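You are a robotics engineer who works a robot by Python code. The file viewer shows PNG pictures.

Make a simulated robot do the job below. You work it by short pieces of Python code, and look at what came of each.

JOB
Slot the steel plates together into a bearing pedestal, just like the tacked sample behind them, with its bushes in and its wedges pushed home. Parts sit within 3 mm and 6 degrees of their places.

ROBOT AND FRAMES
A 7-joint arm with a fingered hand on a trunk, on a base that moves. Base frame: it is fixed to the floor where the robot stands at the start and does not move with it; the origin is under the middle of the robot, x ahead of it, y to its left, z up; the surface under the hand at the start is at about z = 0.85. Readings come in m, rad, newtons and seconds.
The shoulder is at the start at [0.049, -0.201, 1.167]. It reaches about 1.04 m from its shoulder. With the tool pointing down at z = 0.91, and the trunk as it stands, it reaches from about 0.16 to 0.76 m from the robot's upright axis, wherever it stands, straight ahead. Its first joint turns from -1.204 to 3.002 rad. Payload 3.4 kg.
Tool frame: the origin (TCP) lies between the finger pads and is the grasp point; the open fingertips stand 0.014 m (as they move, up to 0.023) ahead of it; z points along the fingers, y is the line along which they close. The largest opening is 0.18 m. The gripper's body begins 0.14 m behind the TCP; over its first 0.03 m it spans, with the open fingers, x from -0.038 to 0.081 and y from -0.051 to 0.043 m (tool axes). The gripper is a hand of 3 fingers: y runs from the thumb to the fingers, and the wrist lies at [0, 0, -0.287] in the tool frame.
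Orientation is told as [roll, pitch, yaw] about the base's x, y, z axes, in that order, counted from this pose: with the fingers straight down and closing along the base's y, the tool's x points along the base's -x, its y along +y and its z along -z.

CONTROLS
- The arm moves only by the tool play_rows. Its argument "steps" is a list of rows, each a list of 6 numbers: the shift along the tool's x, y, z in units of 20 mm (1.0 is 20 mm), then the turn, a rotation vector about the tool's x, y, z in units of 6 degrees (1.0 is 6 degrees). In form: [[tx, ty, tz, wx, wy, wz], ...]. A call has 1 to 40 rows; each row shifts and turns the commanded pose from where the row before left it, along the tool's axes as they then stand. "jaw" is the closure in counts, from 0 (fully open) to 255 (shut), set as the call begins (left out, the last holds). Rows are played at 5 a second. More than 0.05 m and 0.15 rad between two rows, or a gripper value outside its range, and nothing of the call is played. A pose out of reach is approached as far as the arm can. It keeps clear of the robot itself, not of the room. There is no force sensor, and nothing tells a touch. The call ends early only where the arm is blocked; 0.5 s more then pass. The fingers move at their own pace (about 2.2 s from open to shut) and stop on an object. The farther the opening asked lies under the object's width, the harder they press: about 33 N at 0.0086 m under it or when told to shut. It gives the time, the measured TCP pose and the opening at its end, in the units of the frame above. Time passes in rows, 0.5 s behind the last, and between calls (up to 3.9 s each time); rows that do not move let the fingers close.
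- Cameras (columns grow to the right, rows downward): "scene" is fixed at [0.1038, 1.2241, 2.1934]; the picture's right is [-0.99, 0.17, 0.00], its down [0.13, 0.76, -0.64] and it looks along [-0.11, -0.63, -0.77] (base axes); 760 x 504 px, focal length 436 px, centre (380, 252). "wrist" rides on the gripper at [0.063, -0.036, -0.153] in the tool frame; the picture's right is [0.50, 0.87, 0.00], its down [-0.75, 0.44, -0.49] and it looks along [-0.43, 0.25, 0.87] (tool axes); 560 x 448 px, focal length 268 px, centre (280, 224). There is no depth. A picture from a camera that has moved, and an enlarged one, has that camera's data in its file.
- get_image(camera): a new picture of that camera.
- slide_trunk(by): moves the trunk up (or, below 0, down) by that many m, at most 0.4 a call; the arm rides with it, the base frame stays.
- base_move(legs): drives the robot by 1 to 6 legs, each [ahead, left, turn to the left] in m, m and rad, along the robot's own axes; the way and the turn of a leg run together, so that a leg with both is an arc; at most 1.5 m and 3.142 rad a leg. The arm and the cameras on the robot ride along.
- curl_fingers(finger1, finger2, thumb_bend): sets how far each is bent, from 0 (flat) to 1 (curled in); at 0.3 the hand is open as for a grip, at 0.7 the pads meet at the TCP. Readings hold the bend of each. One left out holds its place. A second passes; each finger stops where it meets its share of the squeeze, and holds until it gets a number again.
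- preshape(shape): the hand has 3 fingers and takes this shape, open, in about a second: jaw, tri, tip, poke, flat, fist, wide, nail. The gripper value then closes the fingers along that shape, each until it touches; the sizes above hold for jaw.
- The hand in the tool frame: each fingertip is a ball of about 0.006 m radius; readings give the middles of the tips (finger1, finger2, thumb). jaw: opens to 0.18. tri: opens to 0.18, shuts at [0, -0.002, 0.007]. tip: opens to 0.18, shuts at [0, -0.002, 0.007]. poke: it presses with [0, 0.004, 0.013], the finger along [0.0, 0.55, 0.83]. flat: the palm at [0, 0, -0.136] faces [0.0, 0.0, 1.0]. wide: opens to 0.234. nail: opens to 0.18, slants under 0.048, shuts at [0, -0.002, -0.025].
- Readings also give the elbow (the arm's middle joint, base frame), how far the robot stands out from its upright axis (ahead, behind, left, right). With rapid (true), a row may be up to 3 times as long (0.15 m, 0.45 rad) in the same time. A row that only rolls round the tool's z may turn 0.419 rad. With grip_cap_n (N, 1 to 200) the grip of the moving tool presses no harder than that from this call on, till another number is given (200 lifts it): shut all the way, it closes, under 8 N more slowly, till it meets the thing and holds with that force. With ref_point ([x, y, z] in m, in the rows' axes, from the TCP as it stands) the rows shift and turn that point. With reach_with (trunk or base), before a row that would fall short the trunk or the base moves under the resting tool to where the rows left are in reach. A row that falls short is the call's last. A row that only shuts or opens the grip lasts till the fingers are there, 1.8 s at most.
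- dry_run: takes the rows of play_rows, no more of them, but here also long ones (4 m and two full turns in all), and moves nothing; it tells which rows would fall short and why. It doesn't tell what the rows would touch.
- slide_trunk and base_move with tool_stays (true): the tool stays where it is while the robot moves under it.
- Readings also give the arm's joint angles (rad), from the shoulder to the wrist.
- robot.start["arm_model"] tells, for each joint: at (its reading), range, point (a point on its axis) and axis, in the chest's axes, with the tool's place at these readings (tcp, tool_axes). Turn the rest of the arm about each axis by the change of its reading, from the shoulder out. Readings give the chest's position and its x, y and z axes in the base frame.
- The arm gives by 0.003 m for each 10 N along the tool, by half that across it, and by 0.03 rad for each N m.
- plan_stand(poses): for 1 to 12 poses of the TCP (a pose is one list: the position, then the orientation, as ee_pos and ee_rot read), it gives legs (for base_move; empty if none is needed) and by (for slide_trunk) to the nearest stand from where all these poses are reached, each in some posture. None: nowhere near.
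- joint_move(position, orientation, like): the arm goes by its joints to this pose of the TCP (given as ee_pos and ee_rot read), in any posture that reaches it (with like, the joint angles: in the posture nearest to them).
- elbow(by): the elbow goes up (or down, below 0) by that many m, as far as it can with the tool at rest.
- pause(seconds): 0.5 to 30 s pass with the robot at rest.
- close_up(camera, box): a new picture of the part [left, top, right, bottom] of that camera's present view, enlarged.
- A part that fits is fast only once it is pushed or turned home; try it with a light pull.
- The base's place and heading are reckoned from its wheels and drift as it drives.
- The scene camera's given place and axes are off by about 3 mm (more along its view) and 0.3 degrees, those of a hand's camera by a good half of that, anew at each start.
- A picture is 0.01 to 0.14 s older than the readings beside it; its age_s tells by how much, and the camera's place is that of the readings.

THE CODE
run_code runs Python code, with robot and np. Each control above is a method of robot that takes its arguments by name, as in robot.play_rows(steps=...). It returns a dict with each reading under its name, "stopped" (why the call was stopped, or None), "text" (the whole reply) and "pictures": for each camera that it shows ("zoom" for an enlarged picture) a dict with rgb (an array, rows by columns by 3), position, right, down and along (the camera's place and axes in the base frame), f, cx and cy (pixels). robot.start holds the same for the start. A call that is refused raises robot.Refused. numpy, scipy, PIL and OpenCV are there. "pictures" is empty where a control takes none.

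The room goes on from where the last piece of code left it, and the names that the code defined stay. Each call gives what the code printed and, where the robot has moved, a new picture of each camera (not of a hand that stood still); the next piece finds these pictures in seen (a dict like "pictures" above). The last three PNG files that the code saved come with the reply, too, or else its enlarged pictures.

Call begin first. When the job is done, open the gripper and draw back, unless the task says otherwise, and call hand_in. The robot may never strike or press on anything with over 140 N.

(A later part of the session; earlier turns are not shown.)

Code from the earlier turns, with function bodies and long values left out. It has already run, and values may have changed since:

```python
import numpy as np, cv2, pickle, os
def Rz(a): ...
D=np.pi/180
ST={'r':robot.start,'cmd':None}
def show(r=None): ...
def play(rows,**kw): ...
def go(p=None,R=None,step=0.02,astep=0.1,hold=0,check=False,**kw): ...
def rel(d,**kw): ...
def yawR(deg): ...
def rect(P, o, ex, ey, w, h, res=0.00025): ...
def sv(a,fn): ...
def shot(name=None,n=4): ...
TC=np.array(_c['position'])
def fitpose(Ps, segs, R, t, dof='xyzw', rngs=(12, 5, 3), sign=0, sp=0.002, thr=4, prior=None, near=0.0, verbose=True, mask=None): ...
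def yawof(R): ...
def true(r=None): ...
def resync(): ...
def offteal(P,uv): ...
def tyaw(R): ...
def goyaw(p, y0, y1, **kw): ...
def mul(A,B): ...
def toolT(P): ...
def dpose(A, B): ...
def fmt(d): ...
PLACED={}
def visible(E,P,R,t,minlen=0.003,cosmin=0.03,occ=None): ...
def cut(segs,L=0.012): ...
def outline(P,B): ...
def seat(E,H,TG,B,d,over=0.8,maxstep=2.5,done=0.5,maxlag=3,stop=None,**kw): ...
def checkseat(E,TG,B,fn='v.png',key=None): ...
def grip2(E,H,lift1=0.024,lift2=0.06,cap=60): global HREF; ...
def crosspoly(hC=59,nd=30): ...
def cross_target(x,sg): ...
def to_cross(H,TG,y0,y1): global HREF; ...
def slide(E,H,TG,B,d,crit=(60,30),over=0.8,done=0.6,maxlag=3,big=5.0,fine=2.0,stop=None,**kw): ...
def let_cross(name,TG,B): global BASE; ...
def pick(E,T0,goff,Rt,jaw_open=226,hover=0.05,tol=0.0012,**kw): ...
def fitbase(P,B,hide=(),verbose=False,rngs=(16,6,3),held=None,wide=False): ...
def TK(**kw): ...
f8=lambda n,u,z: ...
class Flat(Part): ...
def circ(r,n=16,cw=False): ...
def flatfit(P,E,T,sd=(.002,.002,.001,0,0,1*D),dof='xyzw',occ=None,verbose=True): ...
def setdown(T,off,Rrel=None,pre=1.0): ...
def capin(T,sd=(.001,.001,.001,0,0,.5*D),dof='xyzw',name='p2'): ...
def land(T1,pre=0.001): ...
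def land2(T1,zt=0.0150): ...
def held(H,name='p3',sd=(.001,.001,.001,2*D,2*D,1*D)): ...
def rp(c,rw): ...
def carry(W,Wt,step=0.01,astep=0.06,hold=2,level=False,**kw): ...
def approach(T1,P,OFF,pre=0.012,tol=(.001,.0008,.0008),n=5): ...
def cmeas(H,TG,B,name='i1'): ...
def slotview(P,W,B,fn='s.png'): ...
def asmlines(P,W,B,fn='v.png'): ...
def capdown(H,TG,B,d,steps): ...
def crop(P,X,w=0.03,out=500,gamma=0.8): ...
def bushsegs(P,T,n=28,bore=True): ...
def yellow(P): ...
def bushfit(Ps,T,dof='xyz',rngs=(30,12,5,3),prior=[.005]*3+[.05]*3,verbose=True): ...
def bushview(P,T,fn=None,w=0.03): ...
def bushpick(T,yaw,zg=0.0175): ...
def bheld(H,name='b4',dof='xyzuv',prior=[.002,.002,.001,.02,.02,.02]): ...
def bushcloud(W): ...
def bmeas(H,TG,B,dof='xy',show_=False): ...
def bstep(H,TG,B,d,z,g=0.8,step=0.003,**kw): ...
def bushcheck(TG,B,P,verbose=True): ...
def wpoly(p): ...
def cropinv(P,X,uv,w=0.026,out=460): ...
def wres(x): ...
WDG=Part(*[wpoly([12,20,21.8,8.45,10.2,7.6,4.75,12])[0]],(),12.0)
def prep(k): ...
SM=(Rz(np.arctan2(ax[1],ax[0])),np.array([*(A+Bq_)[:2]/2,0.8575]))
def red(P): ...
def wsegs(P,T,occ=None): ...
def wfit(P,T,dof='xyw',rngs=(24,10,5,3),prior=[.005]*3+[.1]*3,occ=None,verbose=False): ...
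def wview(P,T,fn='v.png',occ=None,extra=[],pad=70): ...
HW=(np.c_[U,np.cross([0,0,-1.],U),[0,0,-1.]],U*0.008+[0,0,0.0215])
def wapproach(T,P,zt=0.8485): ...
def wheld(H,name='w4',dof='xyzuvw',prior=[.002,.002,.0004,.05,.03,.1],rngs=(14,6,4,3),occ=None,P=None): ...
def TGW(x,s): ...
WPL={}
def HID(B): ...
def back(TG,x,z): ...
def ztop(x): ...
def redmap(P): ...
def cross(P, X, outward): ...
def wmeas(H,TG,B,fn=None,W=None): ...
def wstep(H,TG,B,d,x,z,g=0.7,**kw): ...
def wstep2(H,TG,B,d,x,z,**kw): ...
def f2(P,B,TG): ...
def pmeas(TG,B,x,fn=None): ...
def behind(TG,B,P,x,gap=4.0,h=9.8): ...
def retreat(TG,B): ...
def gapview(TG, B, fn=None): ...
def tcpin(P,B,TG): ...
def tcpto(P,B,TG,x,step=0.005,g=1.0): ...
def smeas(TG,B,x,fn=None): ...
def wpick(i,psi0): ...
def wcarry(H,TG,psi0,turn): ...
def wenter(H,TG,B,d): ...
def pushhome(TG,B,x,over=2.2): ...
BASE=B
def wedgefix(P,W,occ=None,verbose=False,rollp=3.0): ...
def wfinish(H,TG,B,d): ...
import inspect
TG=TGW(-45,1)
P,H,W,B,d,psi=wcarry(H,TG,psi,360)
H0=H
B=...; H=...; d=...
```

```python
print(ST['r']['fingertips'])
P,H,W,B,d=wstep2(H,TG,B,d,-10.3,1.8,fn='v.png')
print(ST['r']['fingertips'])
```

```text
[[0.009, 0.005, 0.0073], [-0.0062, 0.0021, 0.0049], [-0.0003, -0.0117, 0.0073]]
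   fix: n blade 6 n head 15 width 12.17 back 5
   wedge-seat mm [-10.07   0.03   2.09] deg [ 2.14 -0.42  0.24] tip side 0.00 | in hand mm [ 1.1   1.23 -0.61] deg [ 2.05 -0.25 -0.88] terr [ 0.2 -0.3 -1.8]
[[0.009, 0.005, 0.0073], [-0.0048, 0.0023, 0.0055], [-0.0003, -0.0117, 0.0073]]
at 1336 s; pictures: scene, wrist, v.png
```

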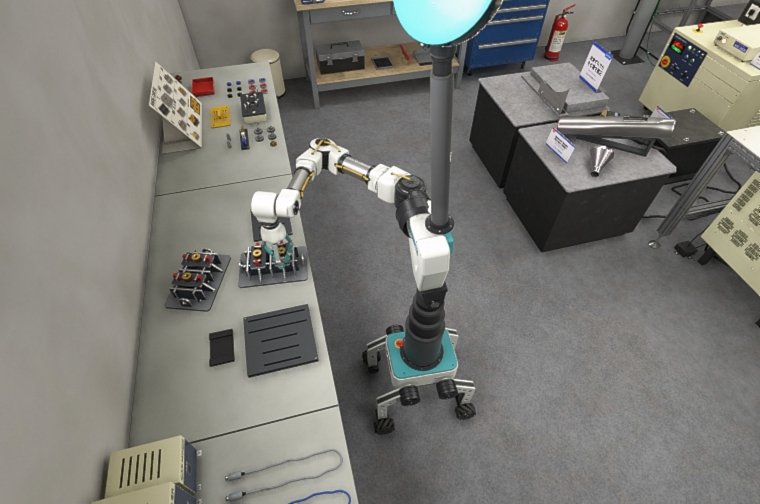

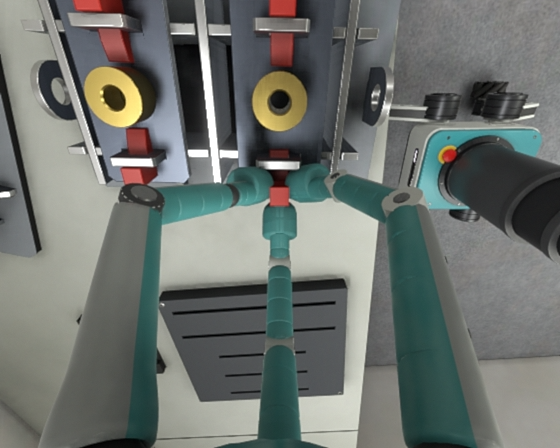

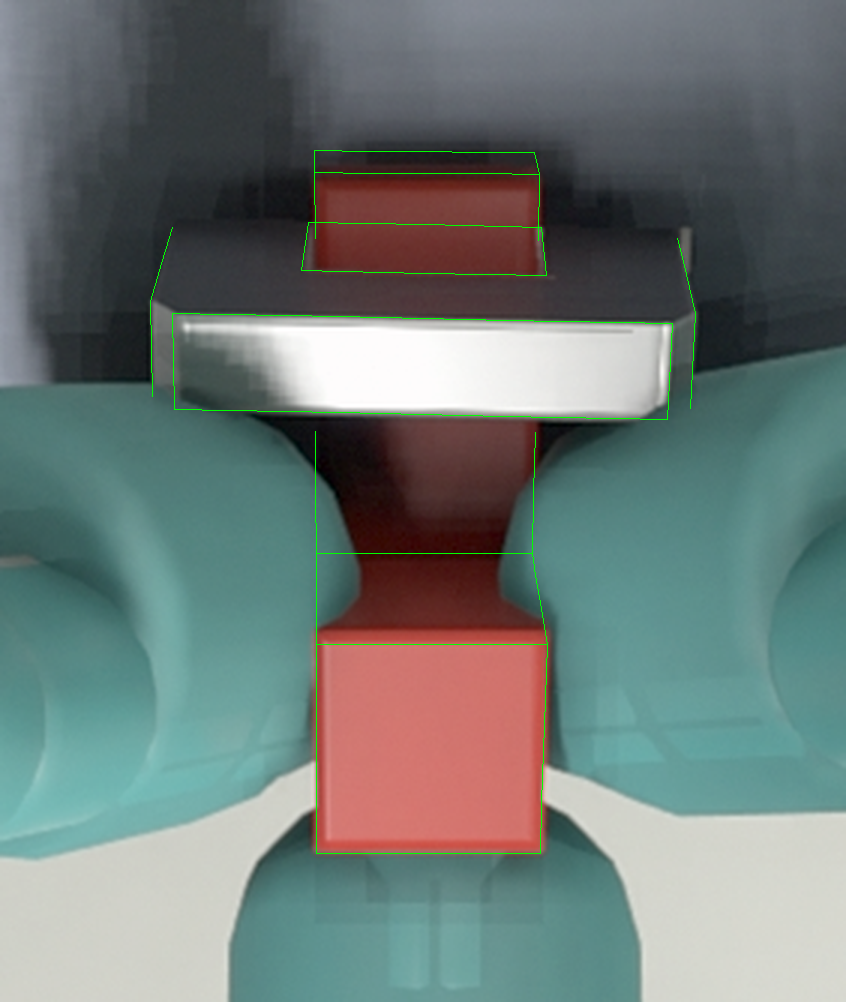

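```python
P,H,W,B,d=wstep2(H,TG,B,d,-9.0,0.4,fn='a.png')
assert d[0][0]>-11.5
r=play([[0]*6]*3,jaw=220)
rel([0,0,0.02],step=0.004); rel([0,0,0.008],step=0.01,hold=1)
go(None,Rz((yawof(mul(B,TG)[0])-yawof(toolT(P)[0]@HW[0]))*D)@ST['cmd'][1])
r=play([[0]*6]*4,jaw=145,grip_cap_n=200)
P,W,B,d,f=pmeas(TG,B,d[0][0],fn='v.png')
```

```text
fix: n blade 8 n head 15 width 12.22 back 5
   wedge-seat mm [-8.65 -0.09  0.77] deg [ 2.21 -0.45  0.19] tip side -0.14 | in hand mm [ 0.88  1.23 -0.61] deg [ 2.09 -0.25 -0.89] terr [ 0.2 -0.3 -2.3]
wedge mm [-7.79 -0.77  0.  ] deg [-0.79 -0.    1.51] | finger [-61.1  -1.8  42.7] tip [-38.1  22.    7.8] terr [-0.2 -1.3 -3.4] B [327.3 119.7] -1.93
at 1343 s; pictures: scene, wrist, a.png, v.png
```

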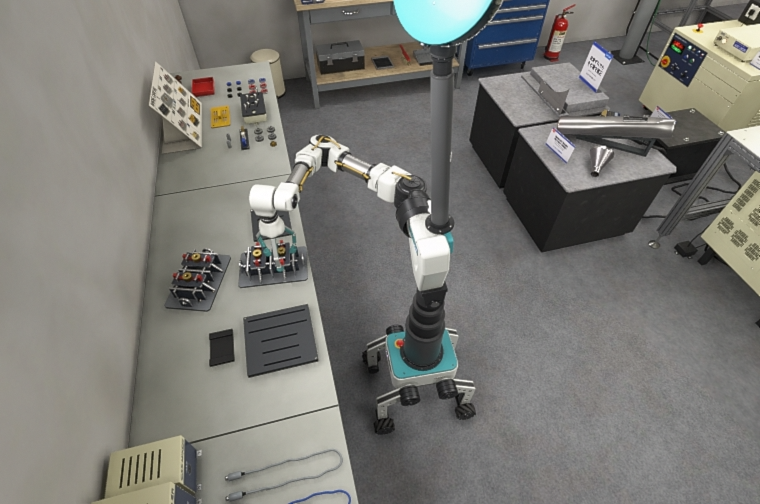

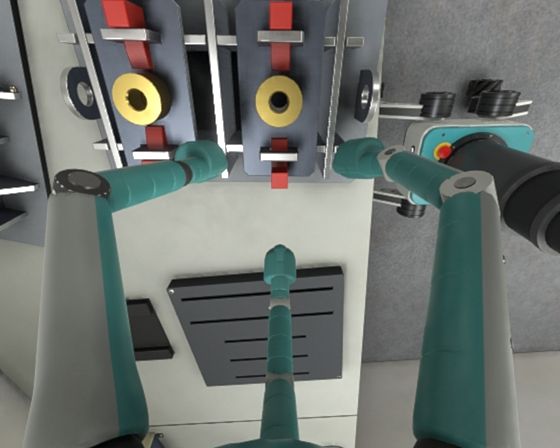

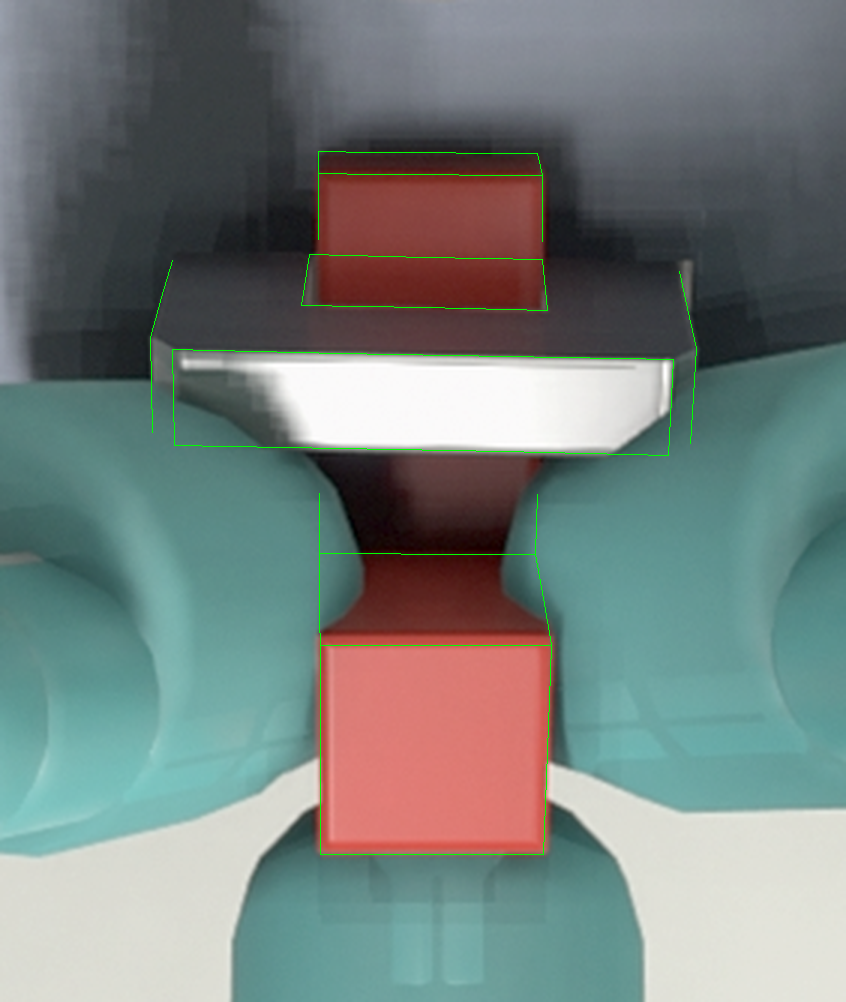

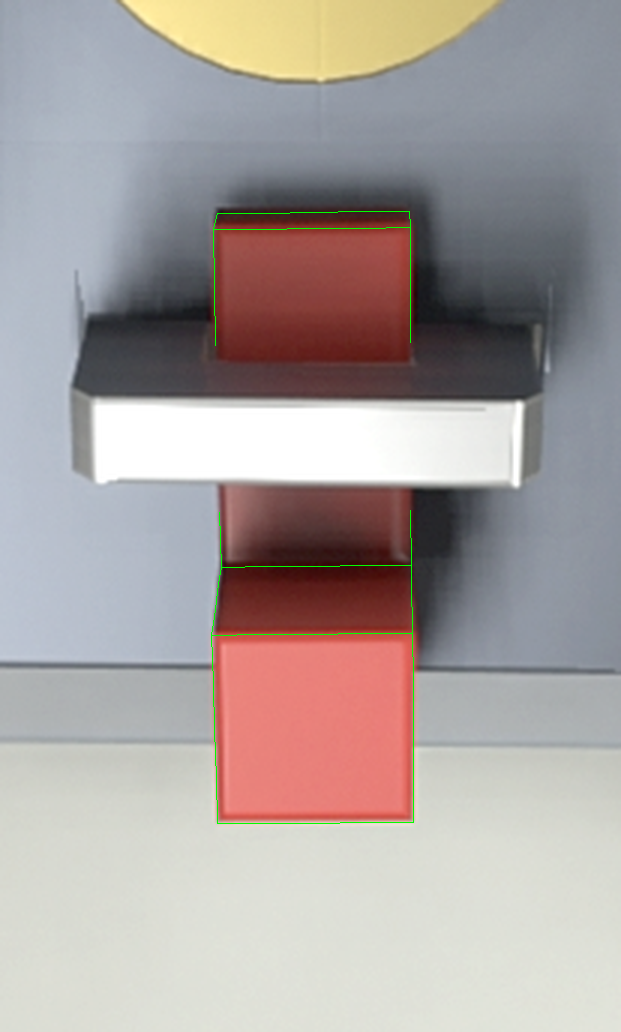

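```python
P,B,a=pushhome(TG,B,d[0][0])
```

```text
wedge mm [-7.75 -0.78  0.  ] deg [-0.78 -0.    1.51] | finger [-61.1  -1.8  42.7] tip [-38.1  22.    7.8] terr [-0.2 -1.2 -3.4] B [327.3 119.7] -1.94
wedge mm [-8.32 -0.77 -0.  ] deg [-0.63  0.    1.46] | finger [-30.8   0.3  13.1] tip [-38.1  22.    7.8] terr [ 0.5 -1.1 -1.7] B [327.5 119.4] -1.86
wedge mm [-8.38 -0.7  -0.  ] deg [-0.48  0.    1.35] | finger [-28.3  -0.1   9.3] tip [-38.1  22.    7.8] terr [ 0.2 -0.6 -1.2] B [328.1 119.1] -2.0
wedge mm [-8.38 -0.74 -0.  ] deg [-0.57  0.    1.39] | finger [-25.1   0.1  10.2] tip [-38.1  22.    7.8] terr [ 1.7 -0.4 -0.9] B [329.  118.7] -1.9
wedge mm [-6.31 -0.45 -0.  ] deg [0.12 0.   0.54] | finger [-23.4   0.7  11.3] tip [-39.4  22.1   6.8] terr [ 0.9 -0.9 -0.6] B [328.9 118.6] -1.94
wedge mm [-1.45 -0.41  0.  ] deg [0.06 0.   1.18] | finger [-18.5   0.4  10.2] tip [-39.4  22.1   6.8] terr [ 1.5 -0.9 -1.7] B [327.6 118.4] -1.85
wedge mm [-0.72 -0.42 -0.  ] deg [0.01 0.   0.02] | finger [-16.7  -0.9  10.2] tip [-40.   23.    7.1] terr [ 0.8 -1.2 -0.6] B [328.1 119. ] -1.86
wedge mm [-0.72 -0.48 -0.  ] deg [-0.21 -0.    0.12] | finger [-16.6  -0.8  10.3] tip [-40.2  24.3   6.5] terr [ 1.3 -0.6 -0.5] B [328.  119.1] -1.98
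camera over gap [ -0.8  -0.1 205.5]
at 1359 s; pictures: scene, wrist, g.png
```

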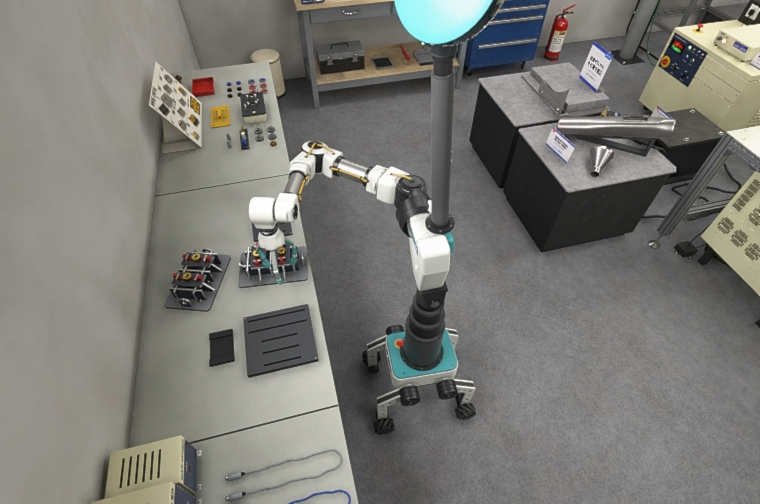

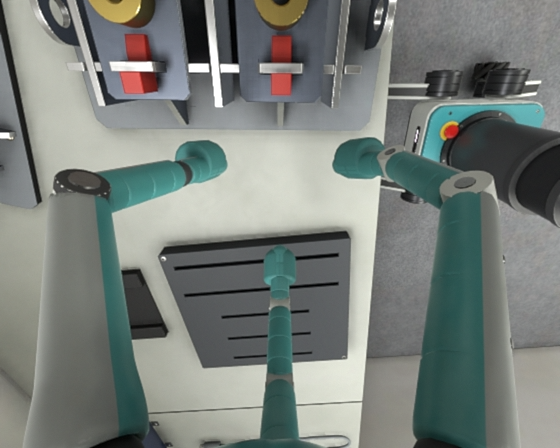

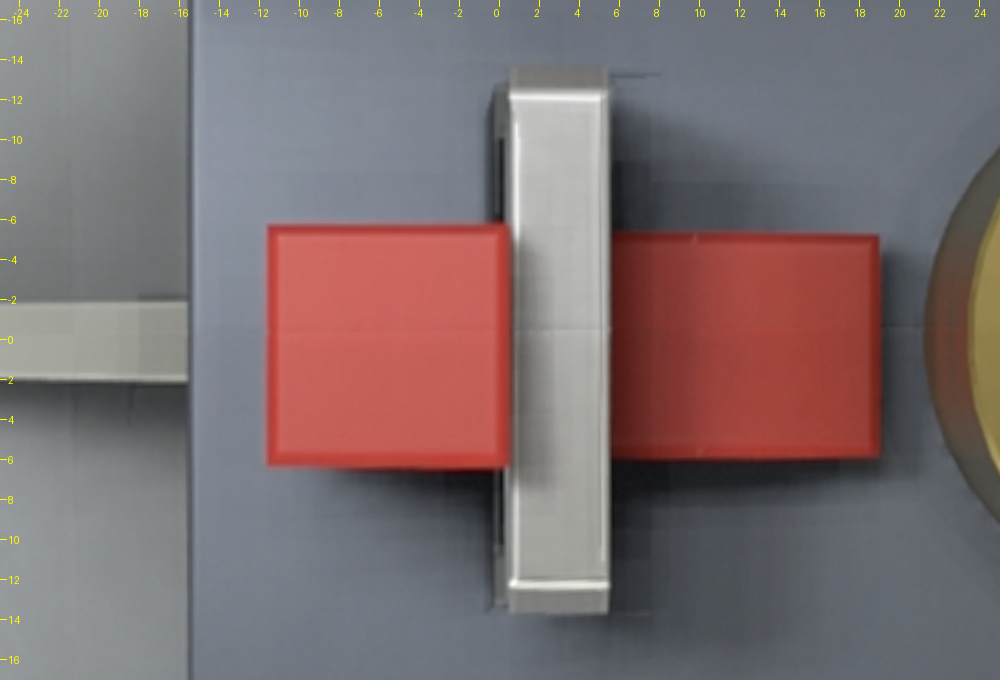

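```python
WPL['B+']=TG
resync(); rel([0,0,0.995-ST['cmd'][0][2]],step=0.01,hold=1)
ims=[]
for k in ['B+','B-','A-','A+']:
    P,B,a=gapview(WPL[k],B); print(k); show()
    ims.append(np.array(a))
print(ims[0].shape)
from PIL import Image
Image.fromarray(np.vstack([np.hstack(ims[:2]),np.hstack(ims[2:])])[...,:3]).resize((1600,1088)).save('g.png')
```

```text
camera over gap [ -2.2  -0.7 228.7]
B+
t 1360.5 pos [0.2846 0.2317 0.9968] rpy° [ 0.    0.11 58.73] w 0.0768 q [ 1.76  0.72 -1.35  2.04  1.76 -1.79 -1.24]  
camera over gap [ -3.1  -0.9 228.6]
B-
t 1361.8 pos [0.2843 0.1521 0.997 ] rpy° [ 0.11  0.   58.73] w 0.0768 q [ 1.74  0.89 -1.32  2.07  1.76 -1.82 -1.39]  
camera over gap [ -1.5   1.8 230.5]
A-
t 1363.2 pos [0.3725 0.149  0.9958] rpy° [-0.29  0.17 58.27] w 0.0768 q [ 1.74  0.74 -1.36  1.75  1.66 -1.82 -1.56]  
camera over gap [ -0.3  -0.3 228. ]
A+
t 1364.9 pos [0.3773 0.2259 0.9943] rpy° [-0.46  0.17 58.33] w 0.0768 q [ 1.75  0.6  -1.38  1.72  1.66 -1.8  -1.45]  
(680, 1000, 3)
at 1365 s; pictures: scene, wrist, g.png
```

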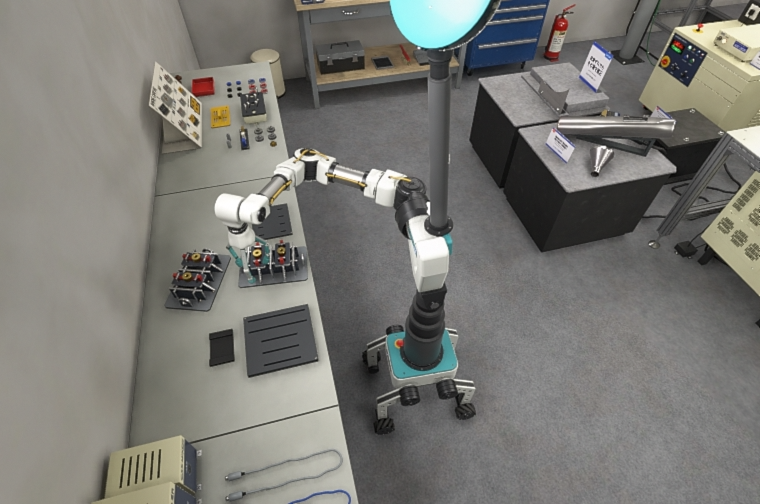

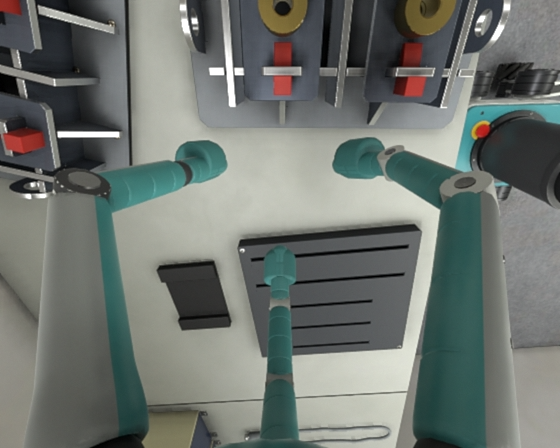

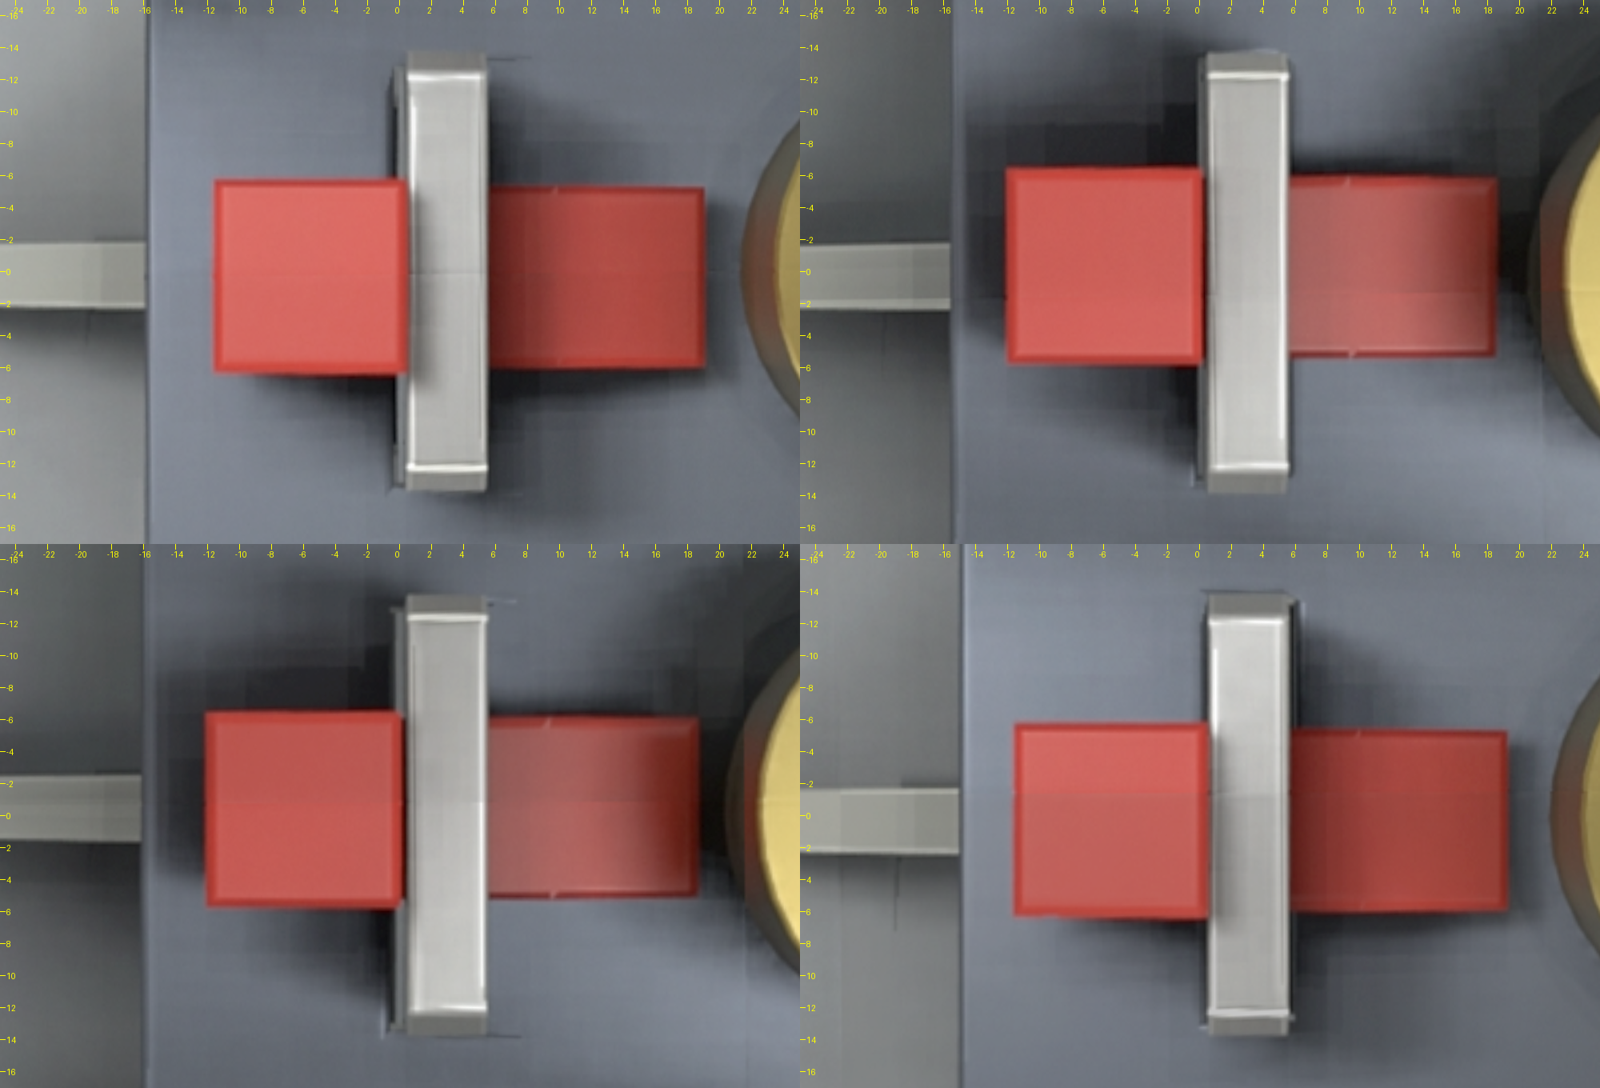

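```python
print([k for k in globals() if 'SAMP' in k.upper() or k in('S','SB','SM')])
print(list(PLACED.keys()))
resync(); rel([0,0,0.05],step=0.02); play([[0]*6]*4,jaw=0)
pt,Rt=true(); cam=pt+Rt@TC
e=B[1]+[0,0.05,0]-cam; e[2]=0
rel(e,step=0.02,hold=2); show()
P1=shot('f1'); B=fitbase(P1,B,hide=HID(B)); print(B[1],yawof(B[0]))
a=rect(P1,B[1]+[0,0,0.065],B[0][:,0],-B[0][:,1],0.30,0.2,0.0002); sv(a,'a.png')
```

```text
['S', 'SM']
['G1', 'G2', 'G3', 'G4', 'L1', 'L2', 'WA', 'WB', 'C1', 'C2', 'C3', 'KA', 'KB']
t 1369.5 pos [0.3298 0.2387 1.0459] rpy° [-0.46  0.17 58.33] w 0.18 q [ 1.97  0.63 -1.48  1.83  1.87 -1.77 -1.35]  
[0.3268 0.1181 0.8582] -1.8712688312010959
at 1370 s; pictures: scene, wrist, a.png
```

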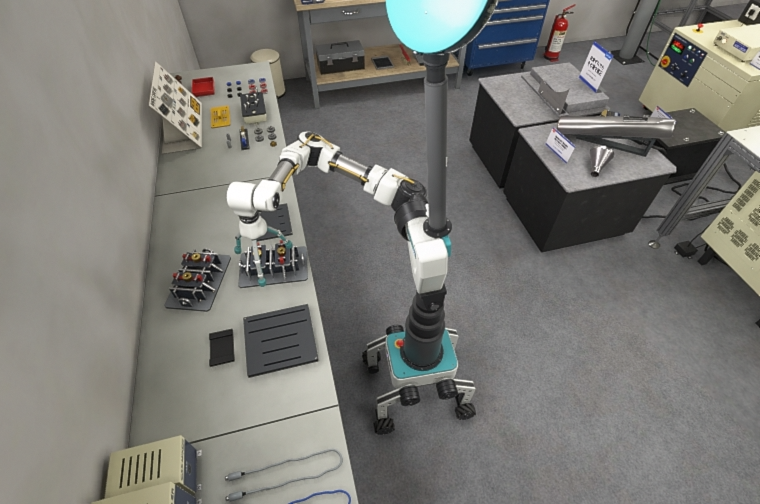

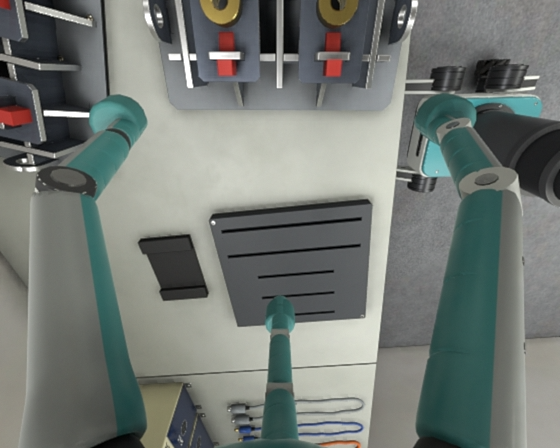

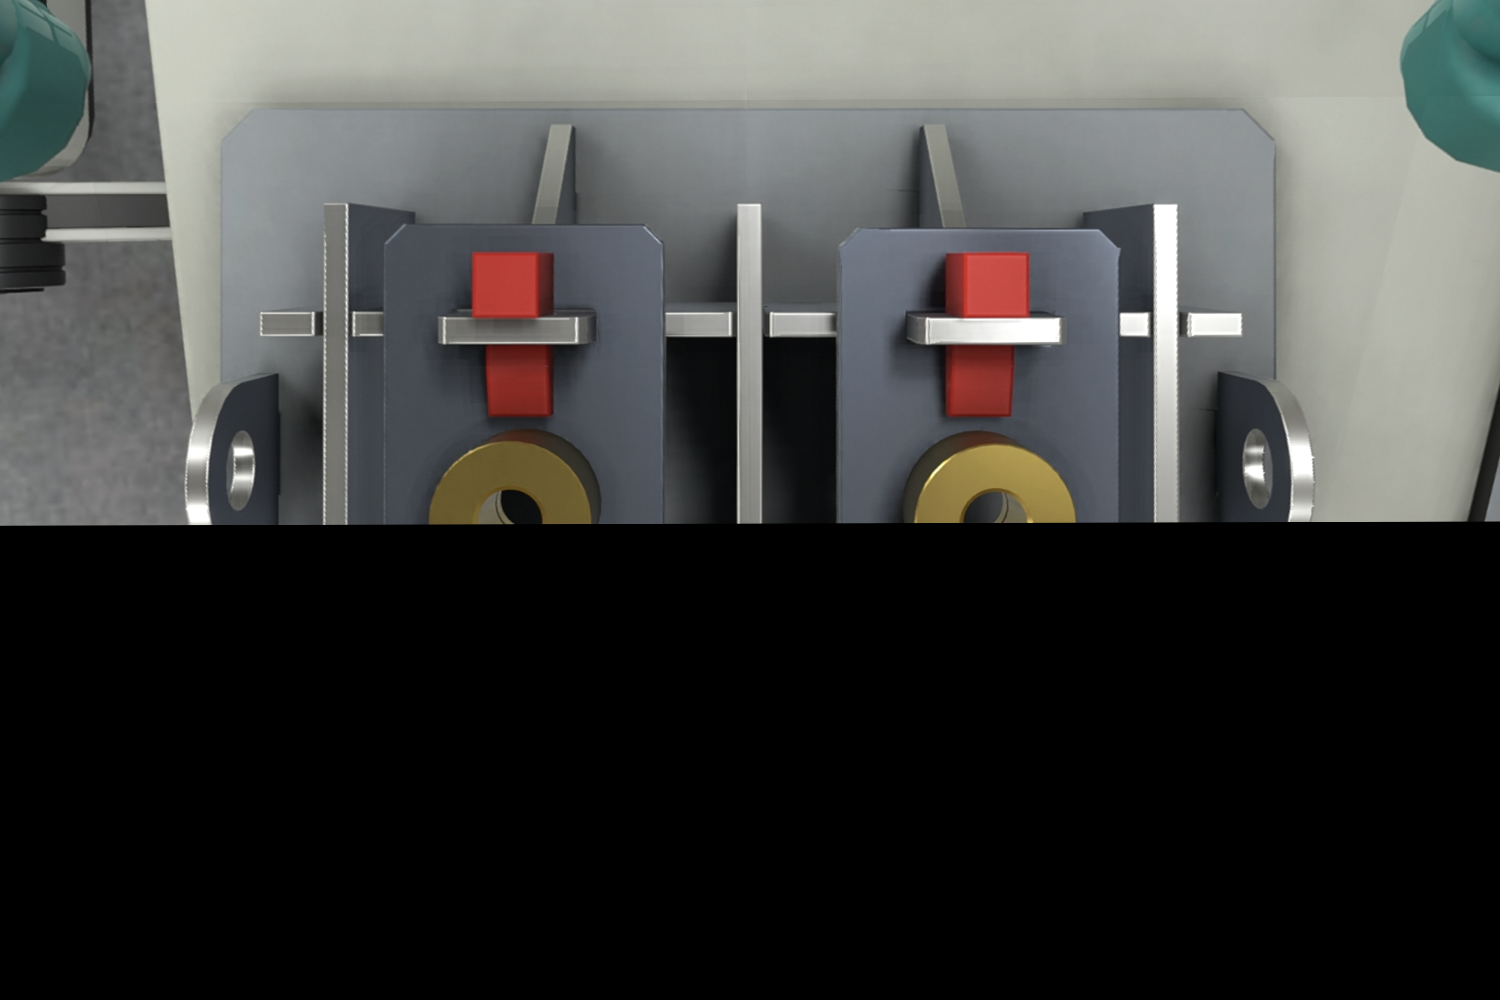

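```python
rel([0,-0.14,0],step=0.02,hold=2); show()
P1=shot('f1'); B=fitbase(P1,B,hide=HID(B)); print(B[1],yawof(B[0]))
a=rect(P1,B[1]+[0,0,0.065],B[0][:,0],-B[0][:,1],0.30,0.2,0.0002); sv(a,'a.png')
print(type(SM), SM if isinstance(SM,tuple) else '')
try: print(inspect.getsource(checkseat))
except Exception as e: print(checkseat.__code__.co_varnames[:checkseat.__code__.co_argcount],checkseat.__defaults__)
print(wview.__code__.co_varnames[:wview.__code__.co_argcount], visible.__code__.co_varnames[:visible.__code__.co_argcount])
```

```text
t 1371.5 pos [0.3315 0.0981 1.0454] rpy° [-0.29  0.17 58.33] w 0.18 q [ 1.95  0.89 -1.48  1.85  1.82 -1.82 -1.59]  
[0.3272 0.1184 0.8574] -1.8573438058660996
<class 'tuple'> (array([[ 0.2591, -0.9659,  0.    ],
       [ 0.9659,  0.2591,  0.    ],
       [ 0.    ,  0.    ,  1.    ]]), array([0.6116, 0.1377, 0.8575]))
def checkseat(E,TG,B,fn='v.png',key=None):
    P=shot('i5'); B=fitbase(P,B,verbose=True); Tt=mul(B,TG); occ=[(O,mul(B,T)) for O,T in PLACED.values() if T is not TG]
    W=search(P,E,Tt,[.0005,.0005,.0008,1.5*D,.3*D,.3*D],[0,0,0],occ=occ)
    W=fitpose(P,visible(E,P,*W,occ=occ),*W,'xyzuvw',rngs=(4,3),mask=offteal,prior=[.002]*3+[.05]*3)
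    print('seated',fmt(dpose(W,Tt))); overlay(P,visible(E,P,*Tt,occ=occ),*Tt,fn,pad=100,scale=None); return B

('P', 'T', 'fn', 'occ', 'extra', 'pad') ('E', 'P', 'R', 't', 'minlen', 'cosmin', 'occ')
at 1371 s; pictures: scene, wrist, a.png
```

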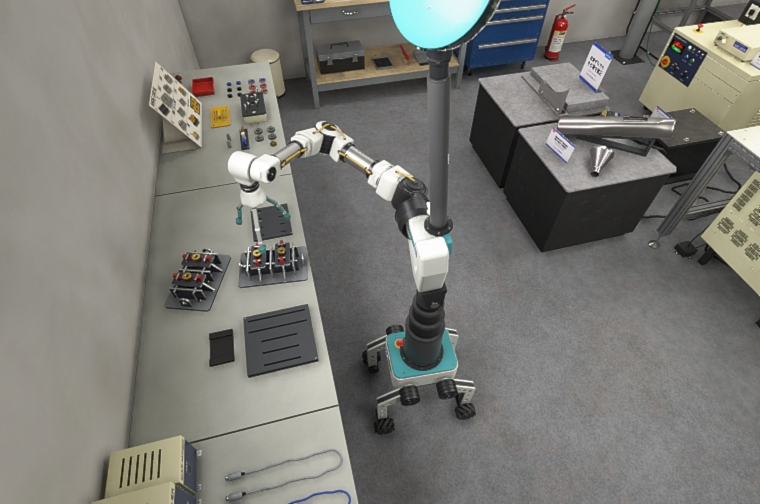

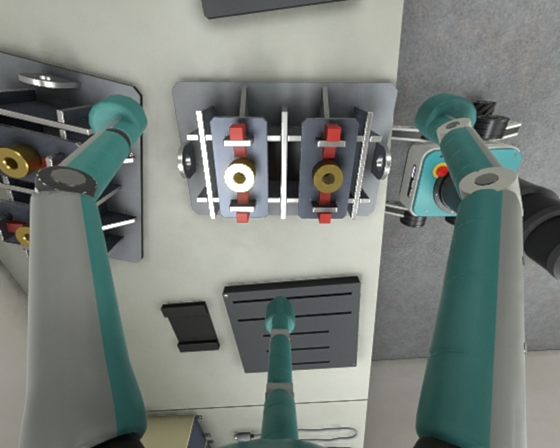

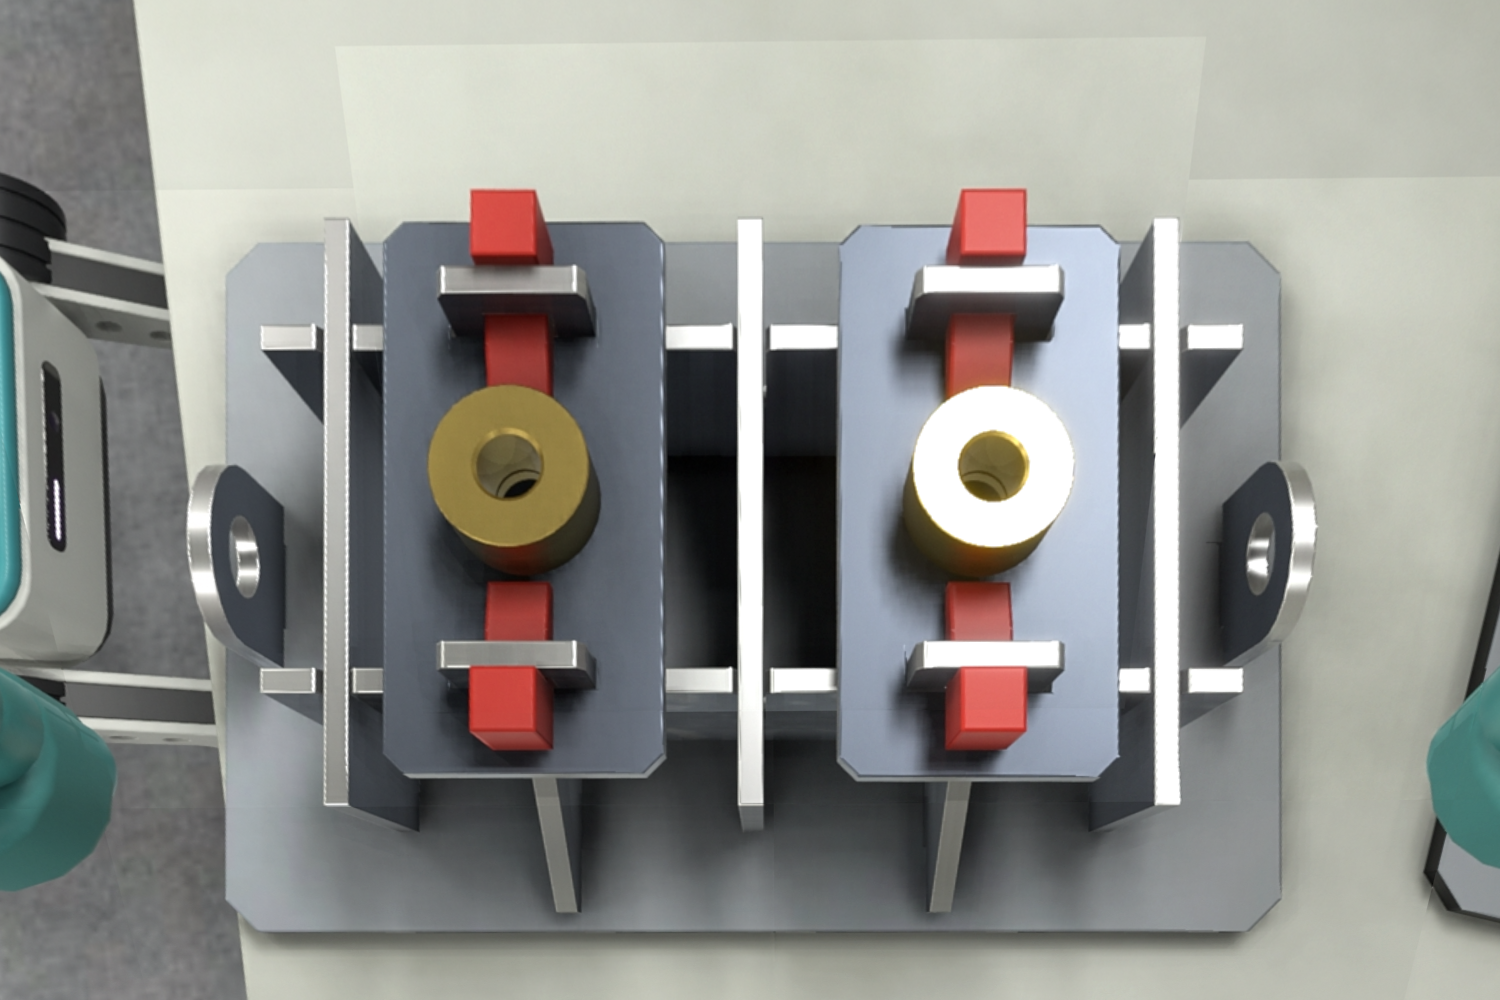

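```python
P=P1
for k,(E,TGk) in PLACED.items():
    Tt=mul(B,TGk); occ=[(O,mul(B,T)) for kk,(O,T) in PLACED.items() if kk!=k]+[(WDG,mul(B,T)) for T in WPL.values()]
    try:
        V=visible(E,P,*Tt,occ=occ)
        if len(V)<3: print(k,'hidden'); continue
        Wk=fitpose(P,V,*Tt,'xyzuvw',rngs=(4,3),mask=offteal,prior=[.002]*3+[.05]*3)
        print(k,len(V),fmt(dpose(Wk,Tt)))
    except Exception as e: print(k,'err',e)
z=robot.close_up(camera='scene',box=[155,222,315,328])
Image.fromarray(z['pictures']['zoom']['rgb']).resize((1520,1008),Image.LANCZOS).save('s.png')
```

```text
G1 hidden
G2 hidden
fit d(mm) [ 0.58 -0.01  1.15] turn° [ 1.41  2.59 -0.82] n [61] inl 0.96 med 0.22
G3 18 mm [-0.01  0.58  1.15] deg [ 1.41  2.59 -0.82]
fit d(mm) [ 0.11 -0.32  4.25] turn° [-0.82  1.07  0.91] n [65] inl 0.94 med 0.14
G4 18 mm [0.31 0.1  4.25] deg [-0.82  1.07  0.91]
fit d(mm) [0.04 0.37 0.06] turn° [ 0.03 -0.12 -0.05] n [88] inl 0.94 med 0.14
L1 37 mm [-0.37  0.03  0.06] deg [ 0.03 -0.12 -0.05]
fit d(mm) [-0.18 -0.27 -0.23] turn° [-0.28  0.23  0.27] n [101] inl 0.95 med 0.20
L2 37 mm [-0.27  0.17 -0.23] deg [-0.28  0.23  0.27]
fit d(mm) [ 0.04 -0.    0.  ] turn° [ 0.03  0.03 -0.01] n [250] inl 0.79 med 0.39
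WA 89 mm [-0.04  0.    0.  ] deg [ 0.03  0.03 -0.01]
fit d(mm) [ 0.16 -0.05 -0.27] turn° [ 0.06  0.17 -0.04] n [277] inl 0.81 med 0.32
WB 98 mm [-0.16  0.05 -0.27] deg [ 0.06  0.17 -0.04]
fit d(mm) [-0.06 -1.95  1.5 ] turn° [-0.24  1.21  0.48] n [167] inl 0.99 med 0.11
C1 47 mm [-1.94 -0.01  1.5 ] deg [-0.24  1.21  0.48]
fit d(mm) [ 0.2  -0.34 -0.73] turn° [-0.2   0.11  0.45] n [182] inl 0.96 med 0.17
C2 52 mm [-0.33 -0.22 -0.73] deg [-0.2   0.11  0.45]
fit d(mm) [ 0.02 -0.32 -0.49] turn° [ 0.01 -0.09  0.33] n [176] inl 0.97 med 0.14
C3 51 mm [ 0.32  0.03 -0.49] deg [ 0.01 -0.09  0.33]
fit d(mm) [ 0.28 -0.54  0.36] turn° [ 0.86 -0.4  -0.16] n [223] inl 0.74 med 0.48
KA 95 mm [0.53 0.3  0.37] deg [ 0.86 -0.4  -0.16]
fit d(mm) [-0.62  0.29 -0.1 ] turn° [-0.34 -1.36 -0.18] n [213] inl 0.68 med 0.47
KB 95 mm [ 0.27  0.63 -0.1 ] deg [-0.34 -1.36 -0.18]
at 1371 s; pictures: s.png
```

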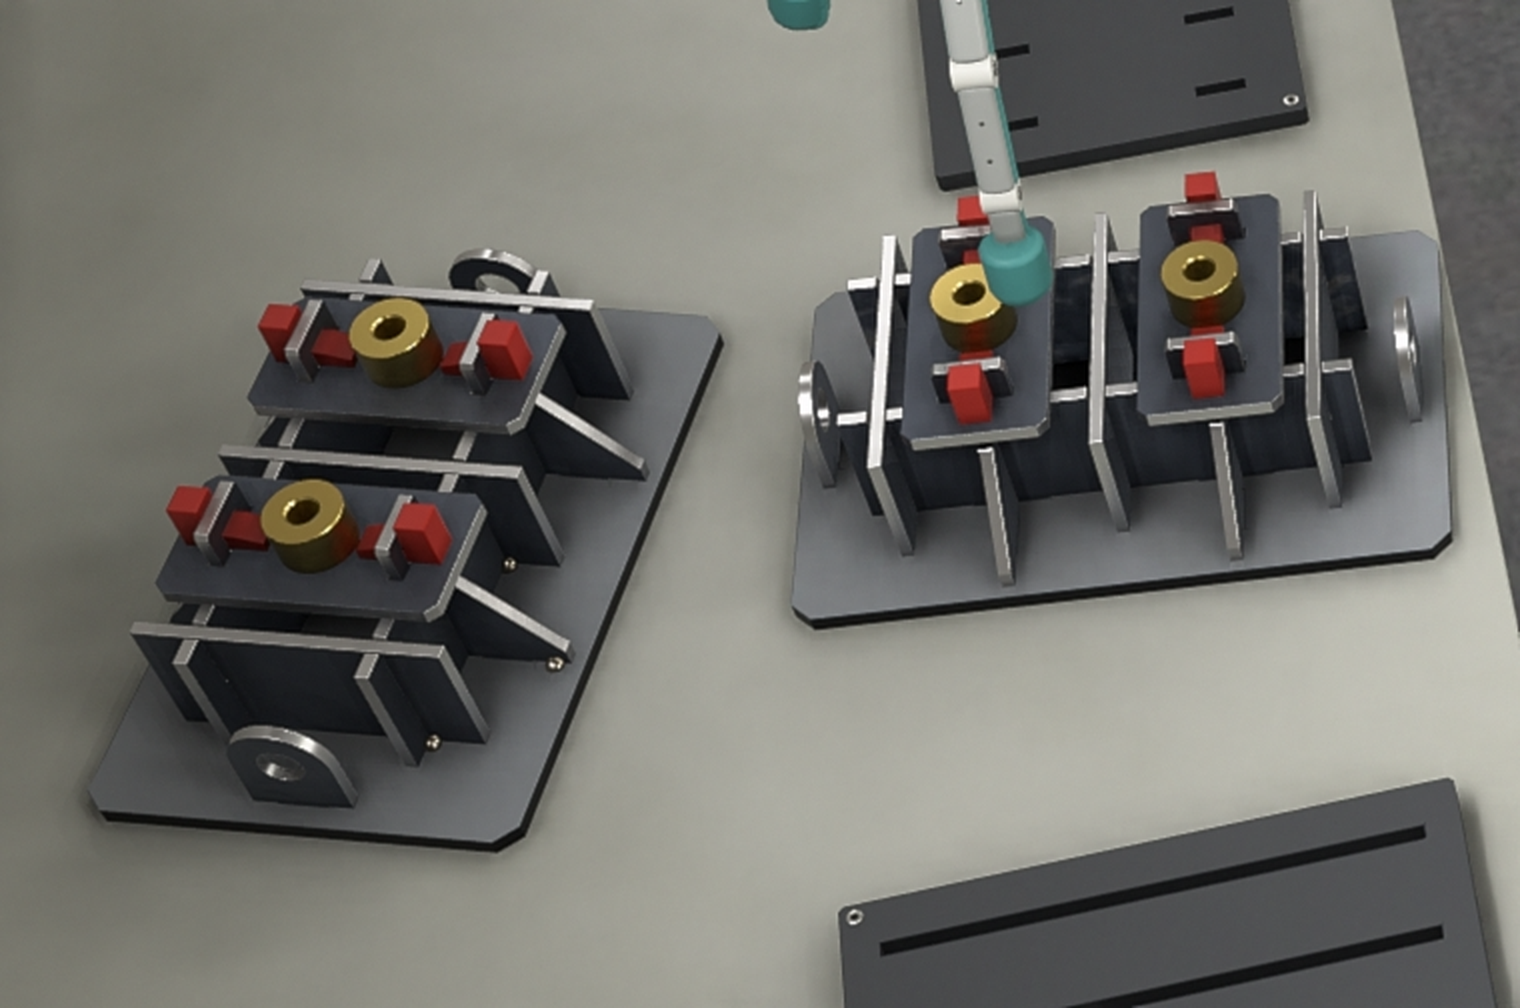

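```python
VIEWS=[(P1,B)]
psi=tyaw(ST['cmd'][1]); print(psi)
def viewfrom(off,psi0,psi1,z=1.04):
    Rt=yawR(psi1); c=Rt@TC; p=np.array([BASE[1][0]+off[0]-c[0],BASE[1][1]+off[1]-c[1],z])
    goyaw(p,psi0,psi1); go(p,Rt,hold=3); show()
    P=shot('f1'); Bv=fitbase(P,B,hide=HID(B),verbose=True); VIEWS.append((P,Bv)); return P,Bv
resync()
P2,B2=viewfrom((-0.16,0.0),psi,-32)
sv(rect(P2,B2[1]+[0,0,0.035],-B2[0][:,1],-B2[0][:,0],0.22,0.30,0.0002),'a.png')
P3,B3=viewfrom((0.16,0.0),-32,-212)
sv(rect(P3,B3[1]+[0,0,0.035],B3[0][:,1],B3[0][:,0],0.22,0.30,0.0002),'b.png')
```

```text
58.327103544317794
t 1375.2 pos [0.2387 0.1175 1.0426] rpy° [ -0.06  -0.17 -31.74] w 0.18 q [ 2.08  1.01 -1.56  2.16  1.95 -1.75  0.16]  
search 0.833 [-1.   0.9 -0.7] [-0.  -0.  -0.1]
fit d(mm) [ 0.63  0.16 -0.7 ] turn° [ 0.08 -0.1  -0.03] n [200, 172] inl 0.90 med 0.22
t 1381.5 pos [0.4153 0.1226 1.0405] rpy° [ -0.17  -0.06 148.22] w 0.18 q [ 2.16  0.65 -1.87  1.51  1.95 -1.6   2.93]  
search 0.815 [ 1.2 -0.1  0.4] [-0.  -0.1 -0.1]
fit d(mm) [ 0.3  -0.04  0.35] turn° [ 0.07 -0.18  0.02] n [197, 169] inl 0.90 med 0.25
at 1382 s; pictures: scene, wrist, a.png, b.png
```

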